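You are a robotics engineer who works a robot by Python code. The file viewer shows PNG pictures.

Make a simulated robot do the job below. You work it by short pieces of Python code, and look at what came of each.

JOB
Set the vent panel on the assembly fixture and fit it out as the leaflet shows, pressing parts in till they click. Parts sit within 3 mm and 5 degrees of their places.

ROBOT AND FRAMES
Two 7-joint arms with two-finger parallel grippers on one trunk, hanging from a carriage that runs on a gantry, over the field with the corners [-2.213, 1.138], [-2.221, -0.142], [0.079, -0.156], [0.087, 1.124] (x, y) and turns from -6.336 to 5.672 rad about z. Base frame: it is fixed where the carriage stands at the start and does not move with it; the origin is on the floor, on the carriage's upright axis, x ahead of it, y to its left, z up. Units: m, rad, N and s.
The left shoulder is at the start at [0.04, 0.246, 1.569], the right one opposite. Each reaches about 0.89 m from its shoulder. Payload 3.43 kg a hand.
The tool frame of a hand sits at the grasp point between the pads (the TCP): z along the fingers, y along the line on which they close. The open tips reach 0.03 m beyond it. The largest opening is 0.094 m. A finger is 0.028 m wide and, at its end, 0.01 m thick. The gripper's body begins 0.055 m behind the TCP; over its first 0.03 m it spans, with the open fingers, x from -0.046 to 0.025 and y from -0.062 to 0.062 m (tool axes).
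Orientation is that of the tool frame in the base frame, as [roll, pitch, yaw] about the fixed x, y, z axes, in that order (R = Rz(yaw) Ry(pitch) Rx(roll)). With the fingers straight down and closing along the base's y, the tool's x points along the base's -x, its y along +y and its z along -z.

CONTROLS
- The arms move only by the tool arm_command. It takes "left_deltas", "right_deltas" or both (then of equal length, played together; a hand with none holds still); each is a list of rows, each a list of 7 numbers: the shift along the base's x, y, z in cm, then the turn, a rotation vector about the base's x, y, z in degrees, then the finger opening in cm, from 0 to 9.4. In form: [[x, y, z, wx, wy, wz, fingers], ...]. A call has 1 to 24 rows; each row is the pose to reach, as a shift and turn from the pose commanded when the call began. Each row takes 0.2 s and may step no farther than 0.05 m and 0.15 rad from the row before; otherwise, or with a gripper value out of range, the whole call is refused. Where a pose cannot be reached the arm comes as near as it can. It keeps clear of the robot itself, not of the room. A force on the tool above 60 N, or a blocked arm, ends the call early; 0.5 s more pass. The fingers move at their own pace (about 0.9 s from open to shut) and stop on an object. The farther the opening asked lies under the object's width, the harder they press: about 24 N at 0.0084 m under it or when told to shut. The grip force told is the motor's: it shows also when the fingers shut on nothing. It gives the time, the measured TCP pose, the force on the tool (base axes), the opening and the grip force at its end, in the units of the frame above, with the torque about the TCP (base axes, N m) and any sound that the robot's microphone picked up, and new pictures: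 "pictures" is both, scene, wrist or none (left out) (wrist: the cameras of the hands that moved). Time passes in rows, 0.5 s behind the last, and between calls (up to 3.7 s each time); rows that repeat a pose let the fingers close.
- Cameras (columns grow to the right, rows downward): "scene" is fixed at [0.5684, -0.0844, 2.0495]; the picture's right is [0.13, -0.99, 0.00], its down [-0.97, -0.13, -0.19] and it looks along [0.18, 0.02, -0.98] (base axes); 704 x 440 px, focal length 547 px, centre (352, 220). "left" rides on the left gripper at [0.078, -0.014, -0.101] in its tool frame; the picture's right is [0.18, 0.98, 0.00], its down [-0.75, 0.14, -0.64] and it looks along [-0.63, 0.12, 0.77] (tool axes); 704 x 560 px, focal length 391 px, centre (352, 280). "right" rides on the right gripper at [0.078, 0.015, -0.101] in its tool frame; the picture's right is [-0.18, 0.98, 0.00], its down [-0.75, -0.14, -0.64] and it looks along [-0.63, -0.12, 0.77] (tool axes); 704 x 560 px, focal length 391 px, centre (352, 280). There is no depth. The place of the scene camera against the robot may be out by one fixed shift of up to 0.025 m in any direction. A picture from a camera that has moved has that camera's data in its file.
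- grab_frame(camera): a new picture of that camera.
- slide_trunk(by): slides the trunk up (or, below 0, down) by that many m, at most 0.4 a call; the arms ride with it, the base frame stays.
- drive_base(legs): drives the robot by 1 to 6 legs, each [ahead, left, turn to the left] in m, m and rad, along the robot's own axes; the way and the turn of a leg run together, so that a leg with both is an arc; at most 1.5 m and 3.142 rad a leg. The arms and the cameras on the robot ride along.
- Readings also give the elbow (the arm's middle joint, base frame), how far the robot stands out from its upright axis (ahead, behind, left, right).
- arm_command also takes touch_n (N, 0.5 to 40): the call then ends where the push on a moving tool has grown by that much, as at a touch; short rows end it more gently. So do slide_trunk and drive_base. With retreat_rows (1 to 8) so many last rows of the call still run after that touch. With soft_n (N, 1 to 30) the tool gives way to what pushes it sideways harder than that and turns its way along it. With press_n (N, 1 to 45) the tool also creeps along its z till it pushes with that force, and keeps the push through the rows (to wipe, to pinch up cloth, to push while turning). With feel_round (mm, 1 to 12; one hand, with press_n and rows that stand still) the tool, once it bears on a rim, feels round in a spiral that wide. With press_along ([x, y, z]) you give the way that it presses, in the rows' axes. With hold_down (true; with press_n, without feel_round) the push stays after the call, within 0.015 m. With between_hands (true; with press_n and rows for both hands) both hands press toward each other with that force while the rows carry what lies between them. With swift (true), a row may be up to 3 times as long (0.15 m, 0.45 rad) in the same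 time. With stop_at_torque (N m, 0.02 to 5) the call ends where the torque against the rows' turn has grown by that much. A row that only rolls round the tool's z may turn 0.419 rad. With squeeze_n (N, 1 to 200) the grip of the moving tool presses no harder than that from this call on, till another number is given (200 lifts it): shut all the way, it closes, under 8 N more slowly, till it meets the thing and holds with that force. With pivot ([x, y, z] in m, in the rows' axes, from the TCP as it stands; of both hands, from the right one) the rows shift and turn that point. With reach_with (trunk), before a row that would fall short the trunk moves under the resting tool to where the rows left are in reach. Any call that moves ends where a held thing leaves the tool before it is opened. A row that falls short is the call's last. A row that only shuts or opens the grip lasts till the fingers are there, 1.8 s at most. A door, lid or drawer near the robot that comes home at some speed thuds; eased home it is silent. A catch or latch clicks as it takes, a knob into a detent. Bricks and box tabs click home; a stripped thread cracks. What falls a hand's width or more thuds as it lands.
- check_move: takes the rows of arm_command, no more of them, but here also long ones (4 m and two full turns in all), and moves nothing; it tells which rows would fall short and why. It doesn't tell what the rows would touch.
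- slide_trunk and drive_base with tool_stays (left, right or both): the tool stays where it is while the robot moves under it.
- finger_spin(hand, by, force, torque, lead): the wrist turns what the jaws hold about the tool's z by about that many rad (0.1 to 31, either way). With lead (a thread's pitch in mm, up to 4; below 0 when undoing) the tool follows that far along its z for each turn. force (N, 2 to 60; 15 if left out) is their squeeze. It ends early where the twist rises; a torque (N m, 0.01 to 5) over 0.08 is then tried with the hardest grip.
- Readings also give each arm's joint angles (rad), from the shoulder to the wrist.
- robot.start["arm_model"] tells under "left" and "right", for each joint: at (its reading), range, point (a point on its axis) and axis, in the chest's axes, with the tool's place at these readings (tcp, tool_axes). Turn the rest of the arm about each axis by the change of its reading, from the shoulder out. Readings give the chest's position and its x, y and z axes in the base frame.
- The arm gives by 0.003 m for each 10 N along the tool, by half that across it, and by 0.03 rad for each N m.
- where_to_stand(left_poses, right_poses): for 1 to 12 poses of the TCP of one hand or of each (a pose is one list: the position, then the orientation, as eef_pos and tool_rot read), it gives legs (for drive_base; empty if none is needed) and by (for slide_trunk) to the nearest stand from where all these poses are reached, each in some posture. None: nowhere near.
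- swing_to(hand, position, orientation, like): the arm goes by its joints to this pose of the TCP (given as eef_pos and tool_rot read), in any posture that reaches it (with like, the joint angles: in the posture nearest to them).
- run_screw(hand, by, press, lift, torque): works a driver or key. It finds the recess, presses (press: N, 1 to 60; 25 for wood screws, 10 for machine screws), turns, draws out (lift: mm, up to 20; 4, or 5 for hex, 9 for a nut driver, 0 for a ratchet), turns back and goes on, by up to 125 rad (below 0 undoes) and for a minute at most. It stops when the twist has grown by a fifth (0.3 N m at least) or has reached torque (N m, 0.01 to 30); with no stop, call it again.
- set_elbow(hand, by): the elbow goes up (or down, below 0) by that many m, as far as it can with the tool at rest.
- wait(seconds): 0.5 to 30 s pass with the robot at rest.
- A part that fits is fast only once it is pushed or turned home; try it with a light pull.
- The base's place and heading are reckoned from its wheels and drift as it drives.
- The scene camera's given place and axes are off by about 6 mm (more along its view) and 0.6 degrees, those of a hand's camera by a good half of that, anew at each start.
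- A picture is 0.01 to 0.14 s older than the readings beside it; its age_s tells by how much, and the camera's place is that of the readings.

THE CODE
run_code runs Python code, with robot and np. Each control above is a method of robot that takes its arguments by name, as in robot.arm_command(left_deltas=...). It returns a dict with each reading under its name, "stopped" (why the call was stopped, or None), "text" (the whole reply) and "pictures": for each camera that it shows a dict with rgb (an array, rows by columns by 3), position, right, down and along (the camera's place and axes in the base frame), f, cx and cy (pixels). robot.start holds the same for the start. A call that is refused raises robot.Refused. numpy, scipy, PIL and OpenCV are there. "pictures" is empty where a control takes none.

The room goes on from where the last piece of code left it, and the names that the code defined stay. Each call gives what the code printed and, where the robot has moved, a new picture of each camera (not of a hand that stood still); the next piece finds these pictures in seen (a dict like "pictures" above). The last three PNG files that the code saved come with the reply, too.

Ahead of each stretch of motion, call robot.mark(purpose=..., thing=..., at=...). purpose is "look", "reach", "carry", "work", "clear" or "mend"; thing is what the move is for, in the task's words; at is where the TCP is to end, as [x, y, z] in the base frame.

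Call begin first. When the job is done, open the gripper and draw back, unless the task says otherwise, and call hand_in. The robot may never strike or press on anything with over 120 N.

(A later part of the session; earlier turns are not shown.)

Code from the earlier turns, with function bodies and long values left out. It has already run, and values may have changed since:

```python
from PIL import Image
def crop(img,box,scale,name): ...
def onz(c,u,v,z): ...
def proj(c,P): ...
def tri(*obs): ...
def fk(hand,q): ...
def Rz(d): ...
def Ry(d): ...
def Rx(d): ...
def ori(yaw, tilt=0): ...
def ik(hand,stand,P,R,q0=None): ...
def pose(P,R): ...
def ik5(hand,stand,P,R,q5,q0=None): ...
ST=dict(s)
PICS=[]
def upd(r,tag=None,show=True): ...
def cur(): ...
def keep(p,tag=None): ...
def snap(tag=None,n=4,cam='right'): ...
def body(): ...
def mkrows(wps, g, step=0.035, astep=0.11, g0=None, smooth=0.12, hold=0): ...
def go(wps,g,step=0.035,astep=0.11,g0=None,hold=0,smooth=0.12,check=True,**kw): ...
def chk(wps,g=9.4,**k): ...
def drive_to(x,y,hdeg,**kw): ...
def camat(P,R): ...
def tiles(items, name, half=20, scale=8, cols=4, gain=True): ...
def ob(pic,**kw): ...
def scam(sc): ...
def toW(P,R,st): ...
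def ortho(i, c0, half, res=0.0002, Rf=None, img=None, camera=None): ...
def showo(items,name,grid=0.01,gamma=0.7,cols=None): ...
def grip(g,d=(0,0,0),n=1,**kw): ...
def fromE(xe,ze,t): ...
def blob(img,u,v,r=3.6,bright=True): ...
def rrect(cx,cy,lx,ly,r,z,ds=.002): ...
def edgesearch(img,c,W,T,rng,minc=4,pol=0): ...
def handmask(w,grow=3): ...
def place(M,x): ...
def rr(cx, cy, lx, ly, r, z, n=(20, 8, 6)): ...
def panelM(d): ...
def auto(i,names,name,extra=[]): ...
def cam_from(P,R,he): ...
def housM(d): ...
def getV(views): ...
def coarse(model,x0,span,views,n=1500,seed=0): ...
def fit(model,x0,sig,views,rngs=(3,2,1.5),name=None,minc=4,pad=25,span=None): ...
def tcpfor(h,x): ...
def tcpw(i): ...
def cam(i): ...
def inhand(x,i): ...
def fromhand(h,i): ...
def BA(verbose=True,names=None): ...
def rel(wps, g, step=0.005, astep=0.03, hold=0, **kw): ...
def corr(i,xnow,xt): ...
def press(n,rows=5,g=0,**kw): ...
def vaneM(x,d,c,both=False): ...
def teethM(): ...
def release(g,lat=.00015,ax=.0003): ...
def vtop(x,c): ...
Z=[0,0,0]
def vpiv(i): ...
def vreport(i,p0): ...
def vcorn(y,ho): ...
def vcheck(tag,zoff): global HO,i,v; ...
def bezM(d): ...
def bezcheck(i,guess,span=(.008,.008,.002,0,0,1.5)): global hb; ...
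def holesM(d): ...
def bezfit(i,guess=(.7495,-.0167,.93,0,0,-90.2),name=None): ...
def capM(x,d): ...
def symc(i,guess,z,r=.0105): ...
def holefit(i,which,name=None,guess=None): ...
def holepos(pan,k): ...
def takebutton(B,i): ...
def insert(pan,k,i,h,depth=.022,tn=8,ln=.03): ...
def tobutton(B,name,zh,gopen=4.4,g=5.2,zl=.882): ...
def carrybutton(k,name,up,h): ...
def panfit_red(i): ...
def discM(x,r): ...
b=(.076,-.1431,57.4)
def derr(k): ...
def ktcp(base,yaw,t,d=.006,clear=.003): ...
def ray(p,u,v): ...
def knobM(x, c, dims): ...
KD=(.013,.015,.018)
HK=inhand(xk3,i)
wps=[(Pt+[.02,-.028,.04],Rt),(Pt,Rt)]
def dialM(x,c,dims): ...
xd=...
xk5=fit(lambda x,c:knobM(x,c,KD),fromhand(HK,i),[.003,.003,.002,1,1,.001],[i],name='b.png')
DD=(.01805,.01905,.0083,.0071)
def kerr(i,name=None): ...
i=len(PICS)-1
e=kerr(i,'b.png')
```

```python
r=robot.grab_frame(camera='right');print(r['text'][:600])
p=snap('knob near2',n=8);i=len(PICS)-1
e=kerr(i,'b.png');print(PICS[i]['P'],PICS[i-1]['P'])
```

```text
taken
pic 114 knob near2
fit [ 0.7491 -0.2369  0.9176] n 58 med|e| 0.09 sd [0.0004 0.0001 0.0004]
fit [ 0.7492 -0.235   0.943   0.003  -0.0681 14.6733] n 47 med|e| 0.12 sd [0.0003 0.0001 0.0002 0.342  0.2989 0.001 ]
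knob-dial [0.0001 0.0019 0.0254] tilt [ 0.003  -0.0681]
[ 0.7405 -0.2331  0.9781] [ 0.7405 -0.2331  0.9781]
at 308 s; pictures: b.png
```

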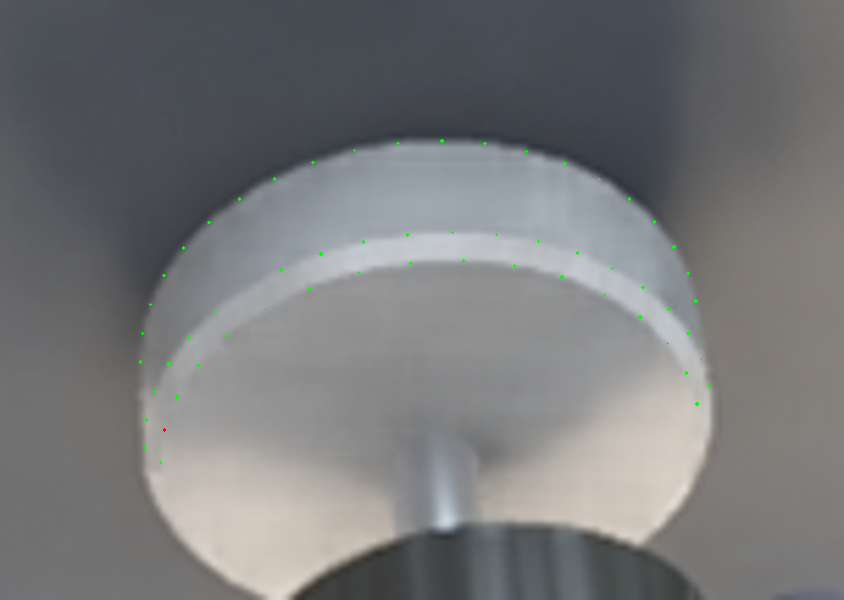

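```python
robot.mark(purpose='work',thing='knob',at=[.7404,-.2351,.9615])
rel([([-.0001,-.002,-.002],Z),([-.0001,-.002,-.0125],Z)],0,step=.0012,touch_n=3)
p=snap('knob on',n=8);i=len(PICS)-1
Image.fromarray(((PICS[i]['rgb']/255.)**.8*255).astype(np.uint8)).crop((220,20,500,270)).resize((1120,1000),Image.BICUBIC).save('a.png')
e=kerr(i,'b.png')
```

```text
t 311.1 P [ 0.7394 -0.2348  0.9655] zaxis [ 0.492 -0.104 -0.864] yaw -12.0 F [0.0, -1.4, -0.7] T [-0.01, -0.01, 0.02] w 0.0286 g 24.1 stop: None
   | right joints allow a turn about the tool's z of: [2.967, -6.283]
pic 115 knob on
fit [ 0.748  -0.2365  0.9174] n 59 med|e| 0.07 sd [0.0004 0.0001 0.0004]
fit [ 0.7479 -0.2367  0.9305 -0.0109 -0.1041 14.6733] n 46 med|e| 0.10 sd [0.0003 0.0001 0.0002 0.3347 0.2927 0.001 ]
knob-dial [-0.0001 -0.0001  0.013 ] tilt [-0.0109 -0.1041]
at 311 s; pictures: scene, right, a.png, b.png
```

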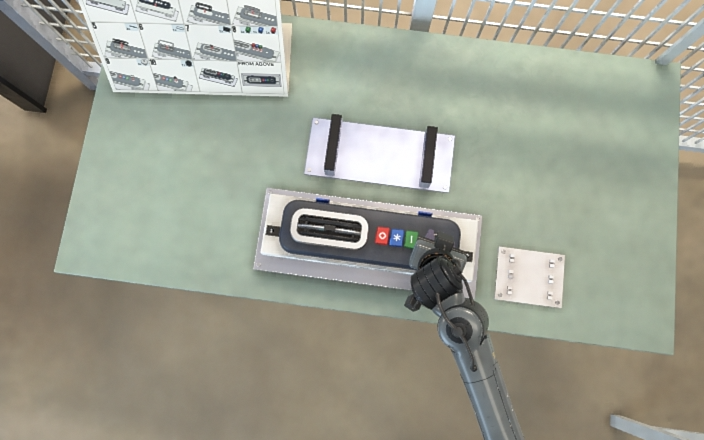

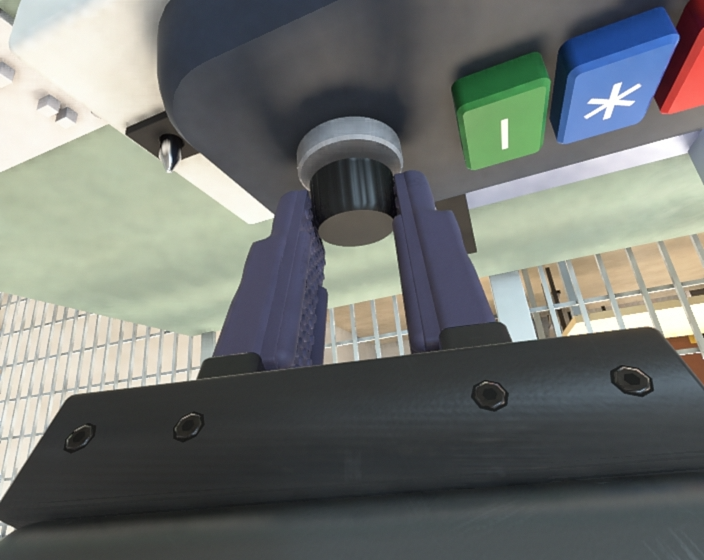

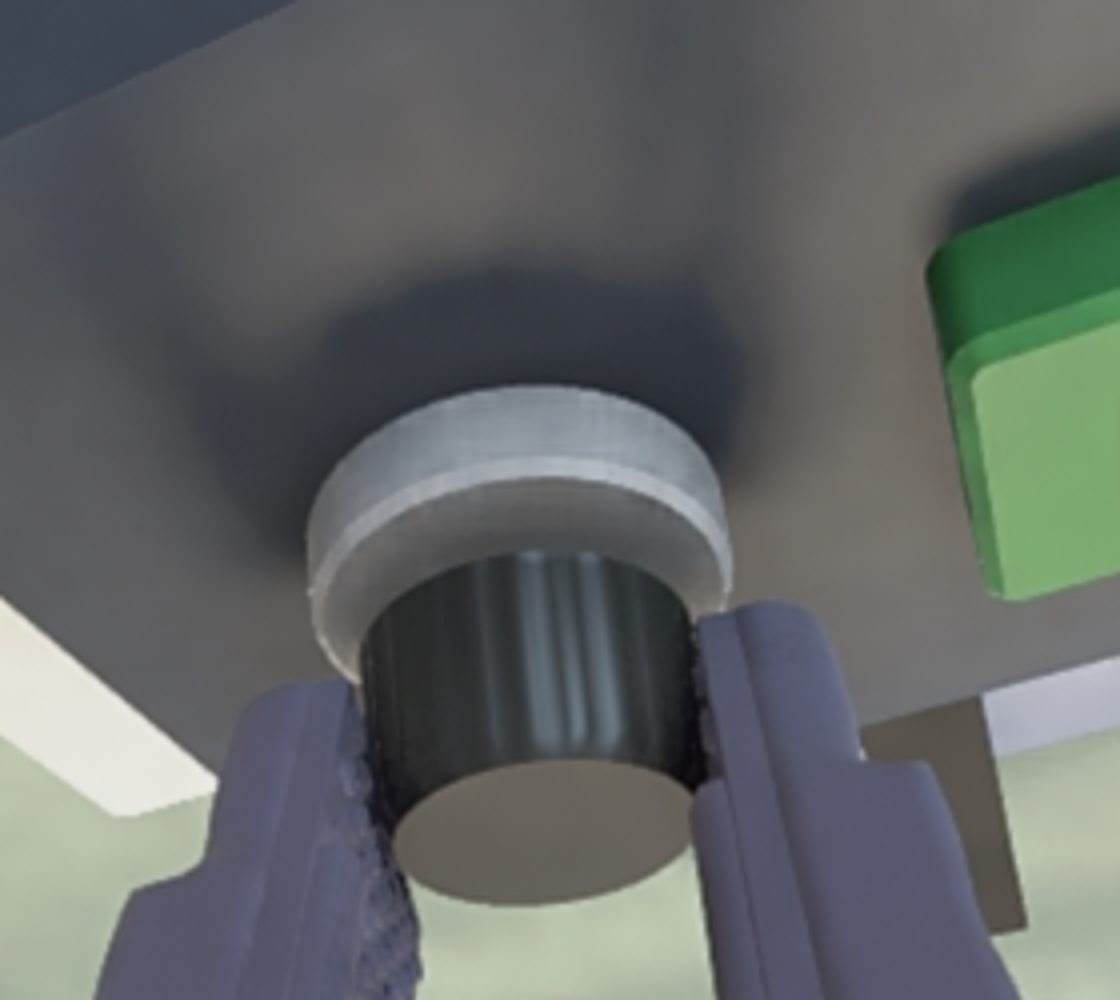

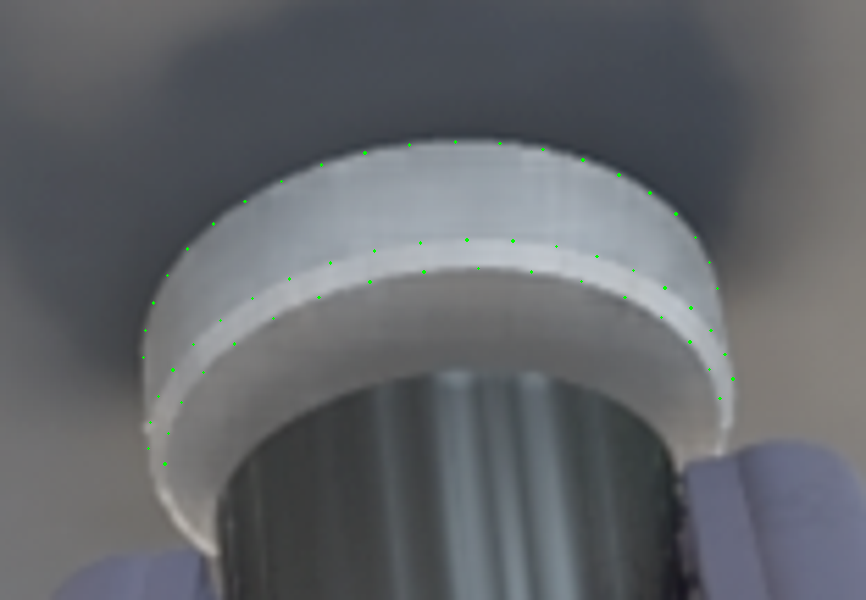

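```python
rel([([0,-.0002,-.009],Z)],0,step=.0012,touch_n=9)
p=snap('knob pressed',n=8);i=len(PICS)-1
Image.fromarray(((PICS[i]['rgb']/255.)**.8*255).astype(np.uint8)).crop((220,20,500,270)).resize((1120,1000),Image.BICUBIC).save('a.png')
e=kerr(i)
```

```text
t 313.6 P [ 0.7401 -0.2348  0.9609] zaxis [ 0.492 -0.104 -0.864] yaw -12.0 F [0.1, -0.2, -0.1] T [-0.01, -0.01, -0.04] w 0.0286 g 23.6 stop: stopped in row 10 (right hand): the force on the tool changed by as much as was asked; the commanded pose now lies on the row's line, as far along as the tool got
   | right joints allow a turn about the tool's z of: [2.793, -5.76]
   | heard: snap
   | stopped in row 10 (right hand): the force on the tool changed by as much as was asked; the commanded pose now lies on the row's line, as far along as the tool got
pic 116 knob pressed
fit [ 0.7486 -0.2367  0.9176] n 54 med|e| 0.07 sd [0.0004 0.0001 0.0004]
fit [ 0.7487 -0.2367  0.9258  0.0106 -0.1368 14.6733] n 45 med|e| 0.09 sd [0.0003 0.0001 0.0002 0.3411 0.2981 0.001 ]
knob-dial [ 0.0001 -0.      0.0082] tilt [ 0.0106 -0.1368]
at 314 s; pictures: scene, right, a.png
```

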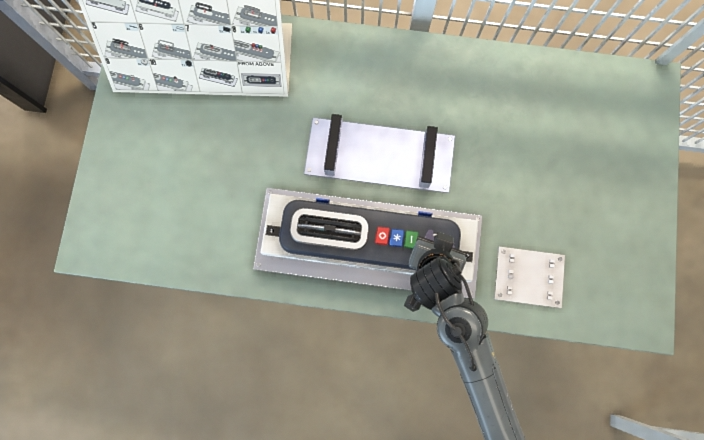

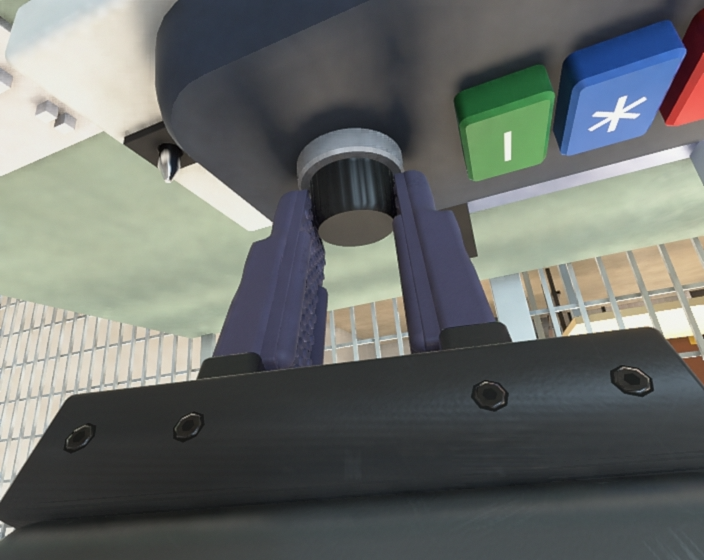

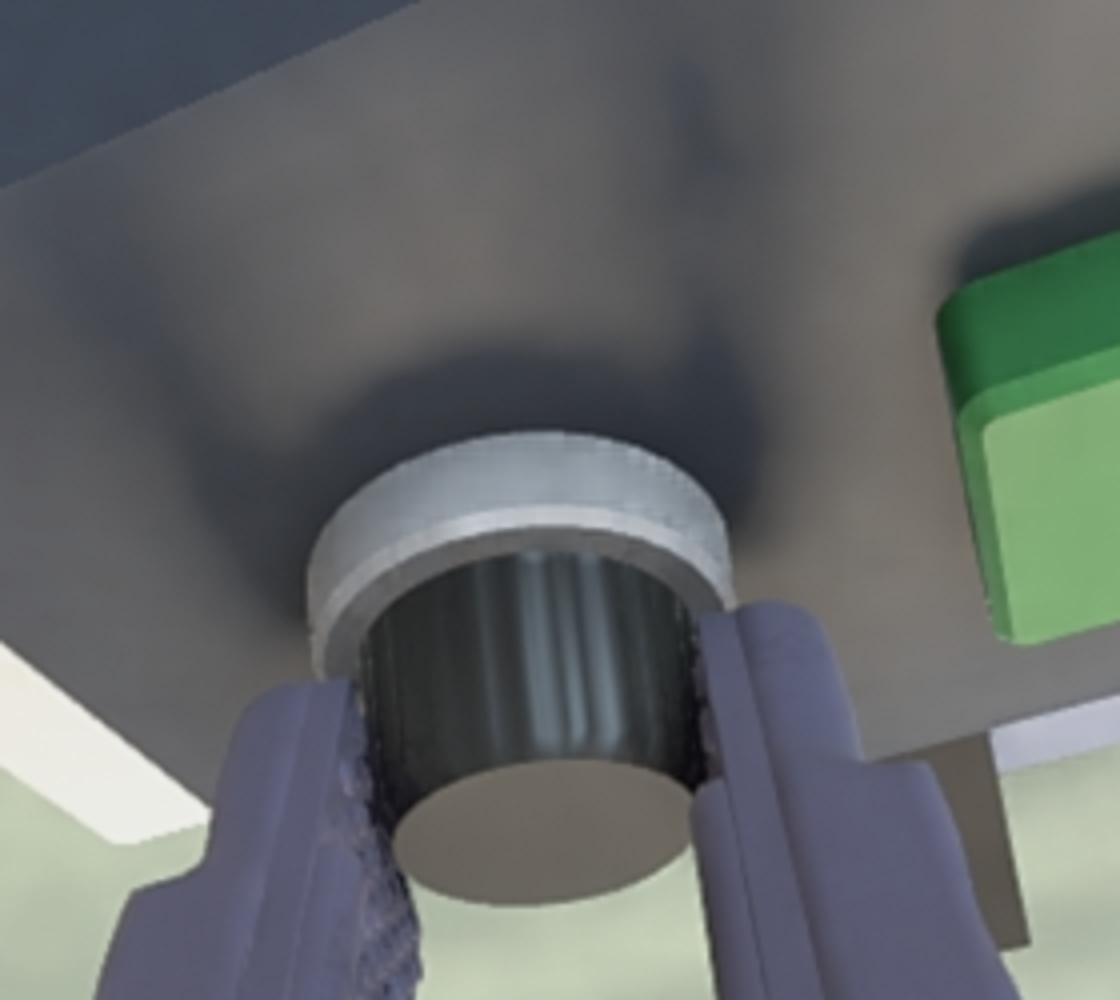

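```python
P,R=cur();qq=np.array(ST['right_joint angles'])
for PF,RF in [([.63,-.20,1.04],ori(20,28)),([.64,-.19,1.04],ori(25,25)),([.62,-.2,1.03],ori(20,30)),([.64,-.2,1.05],ori(20,30))]:
    print(ik('right',(*b,1.446),np.array(PF),RF,qq))
    chk([(P+[-.01,.002,.045],R),(np.array(PF),RF)],9.4,step=.02)
```

```text
(array([-0.76,  0.48,  0.72,  2.28, -1.15, -0.96,  1.73]), np.float64(0.0), array([ 0.35, -0.49,  1.22]))
11 rows: every row is in reach
(array([ 0.53, -0.39,  1.77,  2.22, -1.28, -1.61,  0.04]), np.float64(0.0), array([ 0.31, -0.05,  1.16]))
12 rows: every row is in reach
(array([-0.65,  0.18,  0.79,  2.29, -1.07, -1.04,  1.35]), np.float64(0.0), array([ 0.28, -0.44,  1.17]))
12 rows: every row is in reach
(array([-0.75,  0.46,  0.76,  2.28, -1.14, -0.96,  1.69]), np.float64(0.0), array([ 0.35, -0.49,  1.21]))
11 rows: every row is in reach
at 314 s; pictures: scene
```

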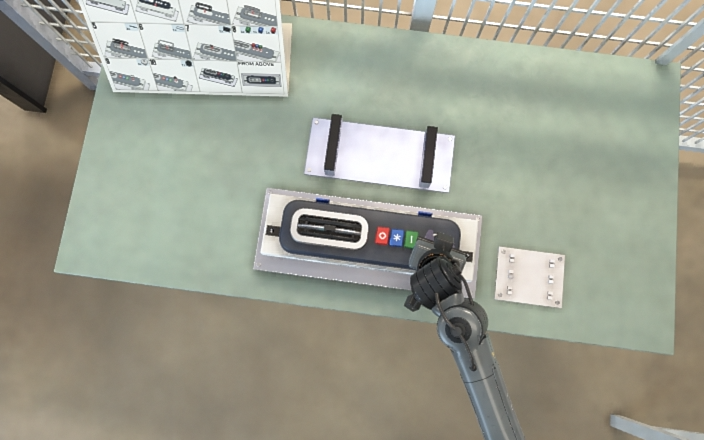

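```python
PF=np.array([.63,-.21,1.05]);RF=ori(15,30)
robot.mark(purpose='clear',thing='knob',at=[float(v) for v in PF])
grip(3.9,d=(0,0,.001))
P,R=cur()
go([(P+[-.008,.002,.045],R),(PF,RF)],9.4,step=.02,g0=(3.9,3));body()
p=snap('final',n=8);i=len(PICS)-1
Image.fromarray(((PICS[i]['rgb']/255.)**.75*255).astype(np.uint8)).crop((0,0,704,380)).resize((1408,760),Image.BICUBIC).save('a.png')
s=snap(n=16,cam='scene')
Image.fromarray(((s['rgb']/255.)**.75*255).astype(np.uint8)).crop((245,175,495,305)).resize((1500,780),Image.BICUBIC).save('b.png')
Image.fromarray(s['rgb']).crop((90,0,300,100)).resize((1470,700),Image.BICUBIC).save('c.png')
```

```text
t 314.3 P [ 0.7414 -0.2369  0.9622] zaxis [ 0.492 -0.104 -0.864] yaw -11.9 F [0.0, -0.8, 0.3] T [0.0, 0.01, 0.02] w 0.0394 g 0.1 stop: None
   | right joints allow a turn about the tool's z of: [2.793, -6.283]
t 317.9 P [ 0.6294 -0.209   1.0507] zaxis [ 0.481  0.132 -0.867] yaw 15.0 F [0.6, 0.1, -0.5] T [0.02, 0.0, 0.01] w 0.0939 g 0.0 stop: None
   | right joints allow a turn about the tool's z of: [1.396, -5.061]
q [-0.71, 0.382, 0.78, 2.307, -1.213, -1.025, 1.745] elbow [0.3281, -0.4748, 1.1984] base [0.076, -0.143, 1.002] chest [0.0748, -0.1445, 1.4452]
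pic 117 final
at 318 s; pictures: scene, right, a.png, b.png, c.png
```

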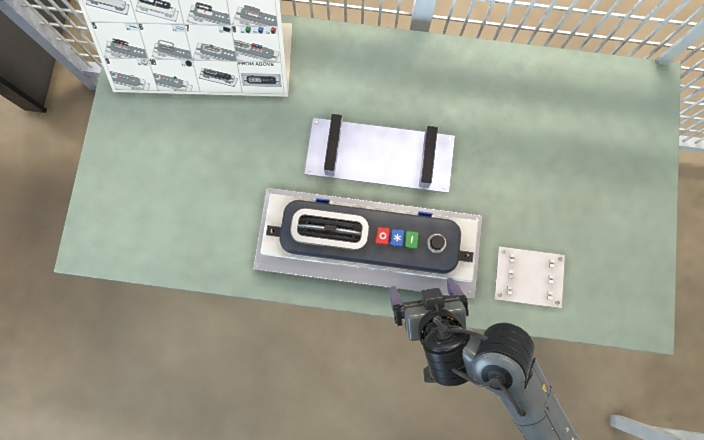

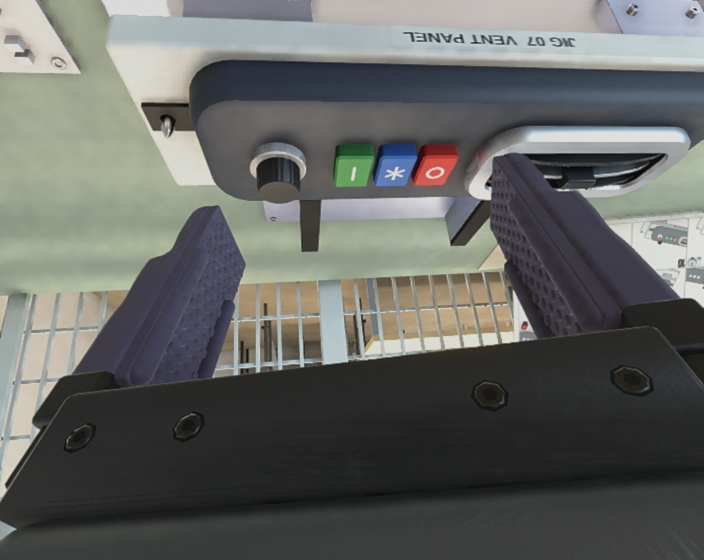

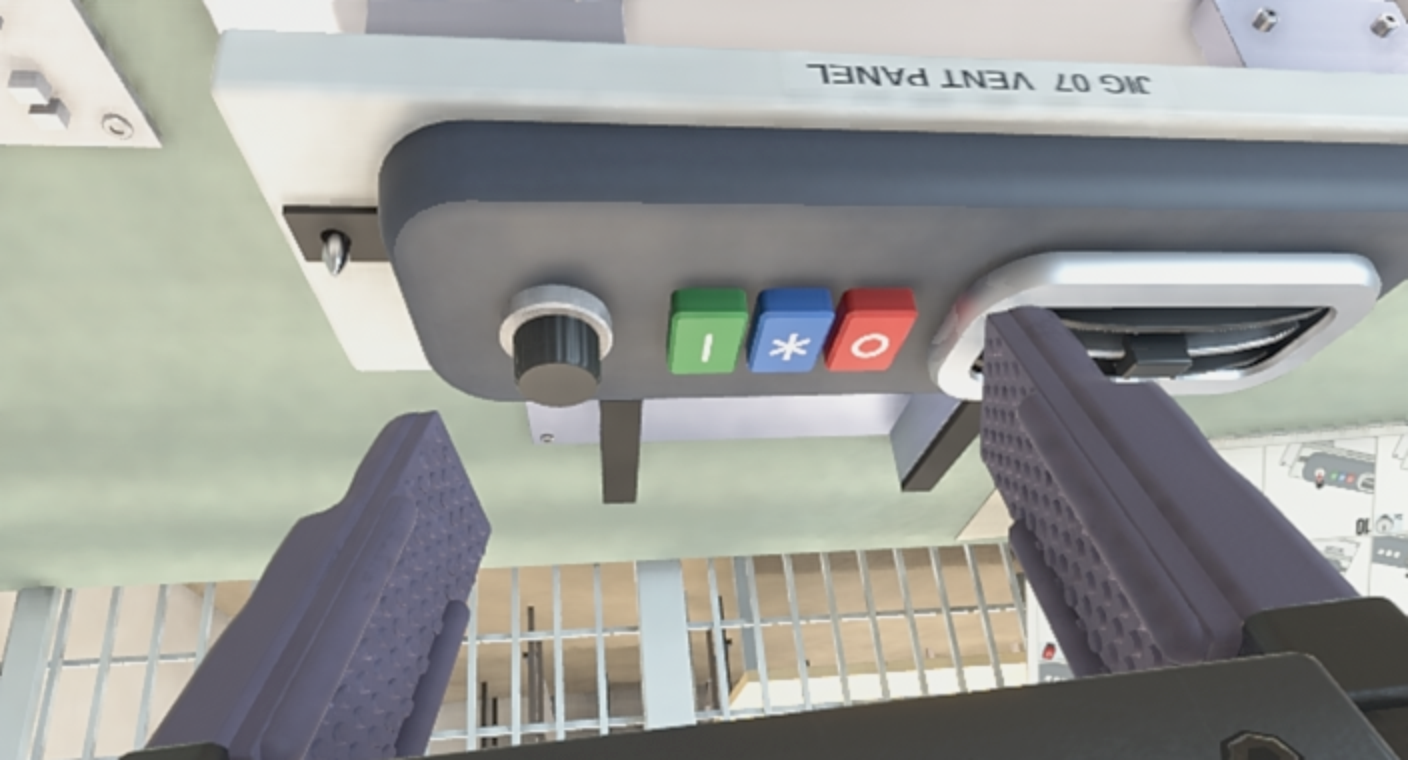

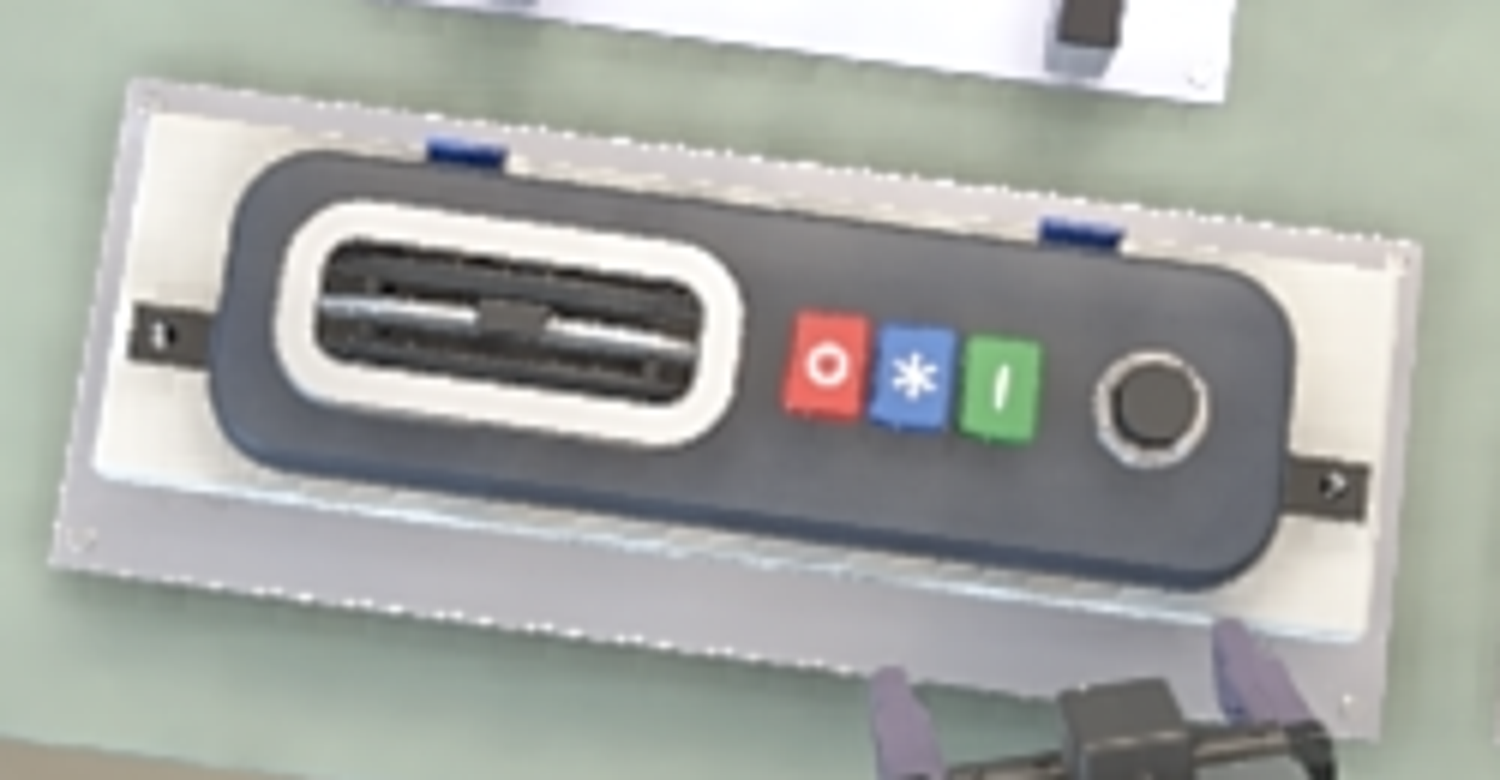

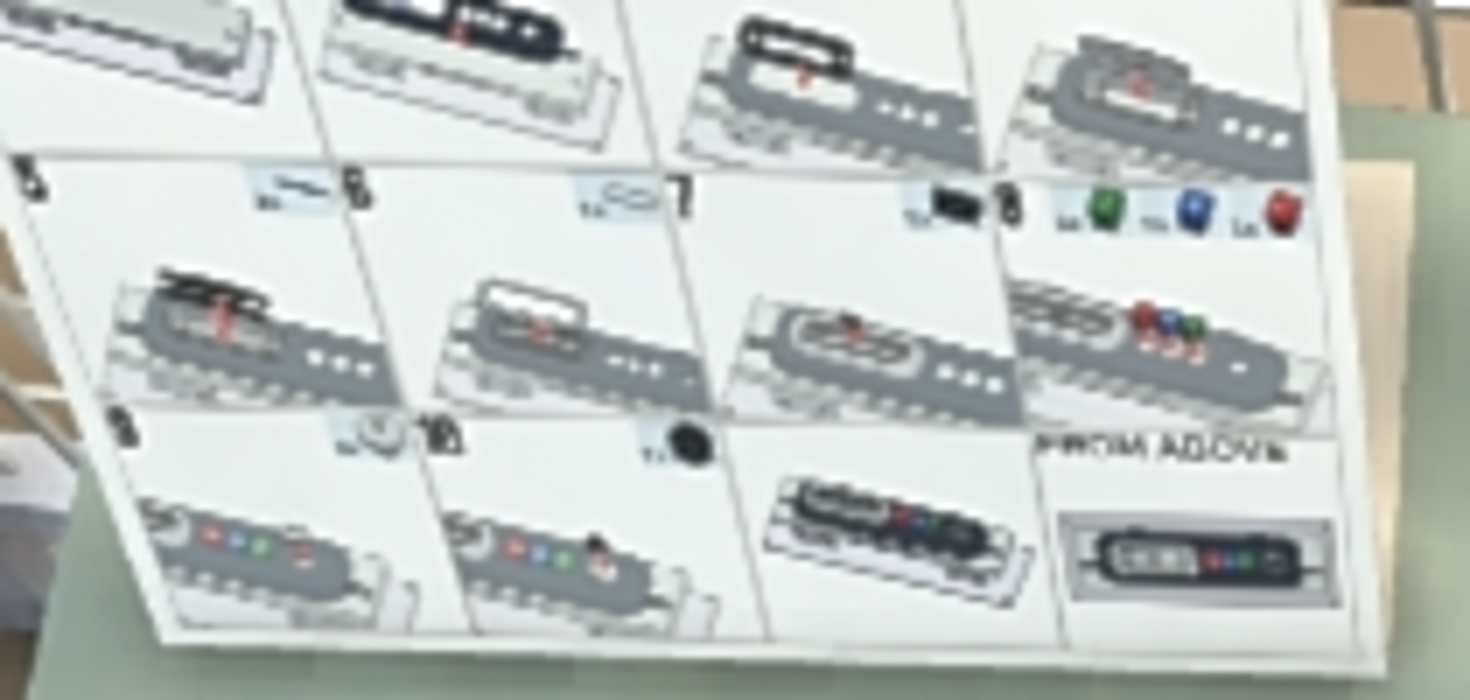

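```python
avg=s['rgb']
showo([('S',[.749,-.105,.926],(.06,.19),.00028),(i,[.749,-.105,.926],(.06,.19),.00028)],'a.png',grid=.02,cols=1,gamma=.6)
xd=fit(lambda x,c:dialM(np.r_[x[:3],0,0,0],c,DD)[np.r_[0:9,28:78]],[.7487,-.2376,.9177],[.003,.003,.0007],[i],rngs=(1.5,1.2,1),span=[.003,.003,0])
xk=fit(lambda x,c:knobM(x,c,KD),np.r_[xd+[0,0,.0083],0,0,0],[.002,.002,.001,2,2,.001],[i],rngs=(1.5,1.2,1));print(xk[:3]-xd)
```

```text
fit [ 0.7523 -0.236   0.9176] n 29 med|e| 0.40 sd [0.0008 0.0002 0.0007]
fit [ 0.7508 -0.2366  0.9254  0.7576 -0.0867  0.    ] n 21 med|e| 0.29 sd [0.0011 0.0007 0.0008 1.4487 1.0662 0.001 ]
[-0.0015 -0.0006  0.0078]
at 318 s; pictures: a.png
```

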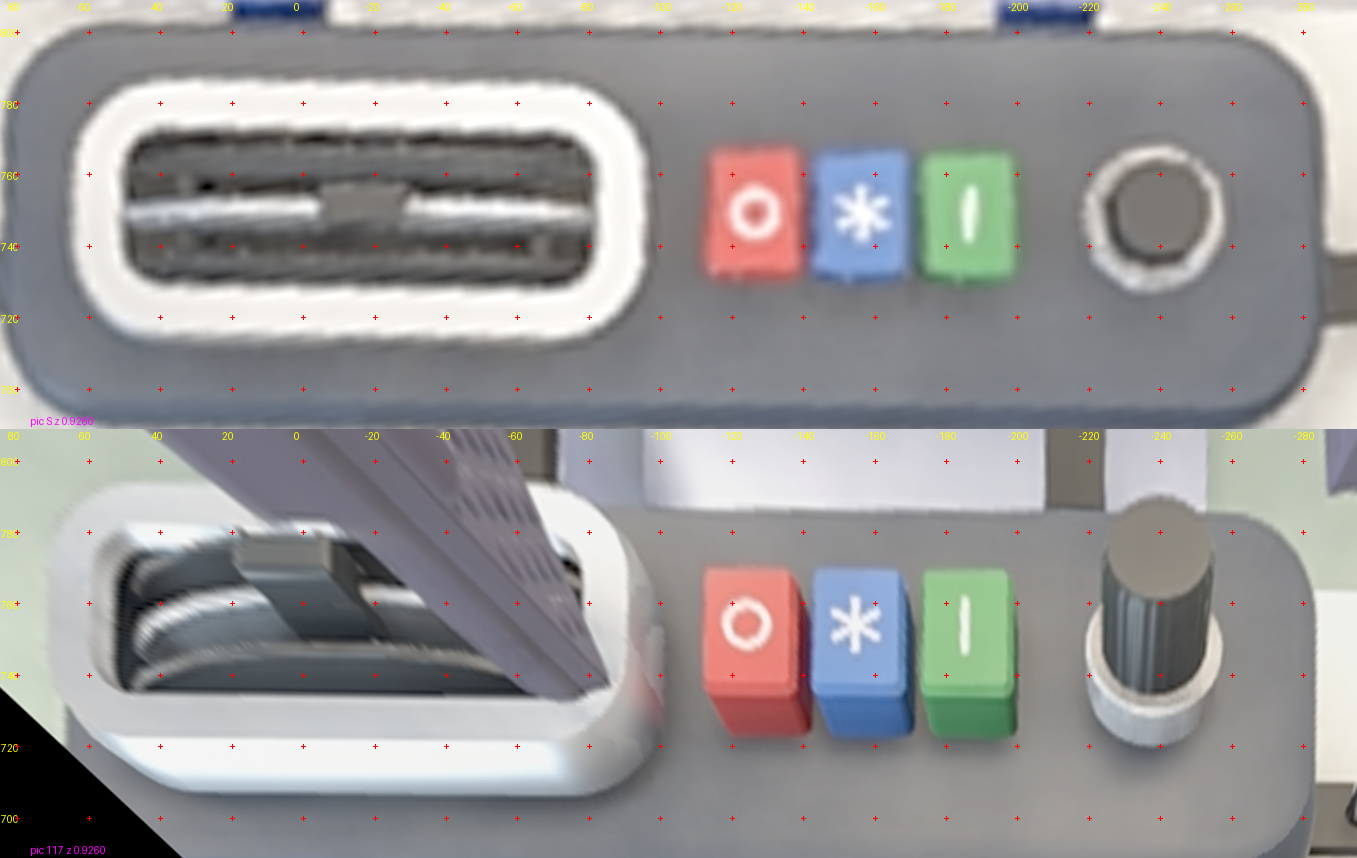

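Request:
hand_in()

```text
Handed in.
```

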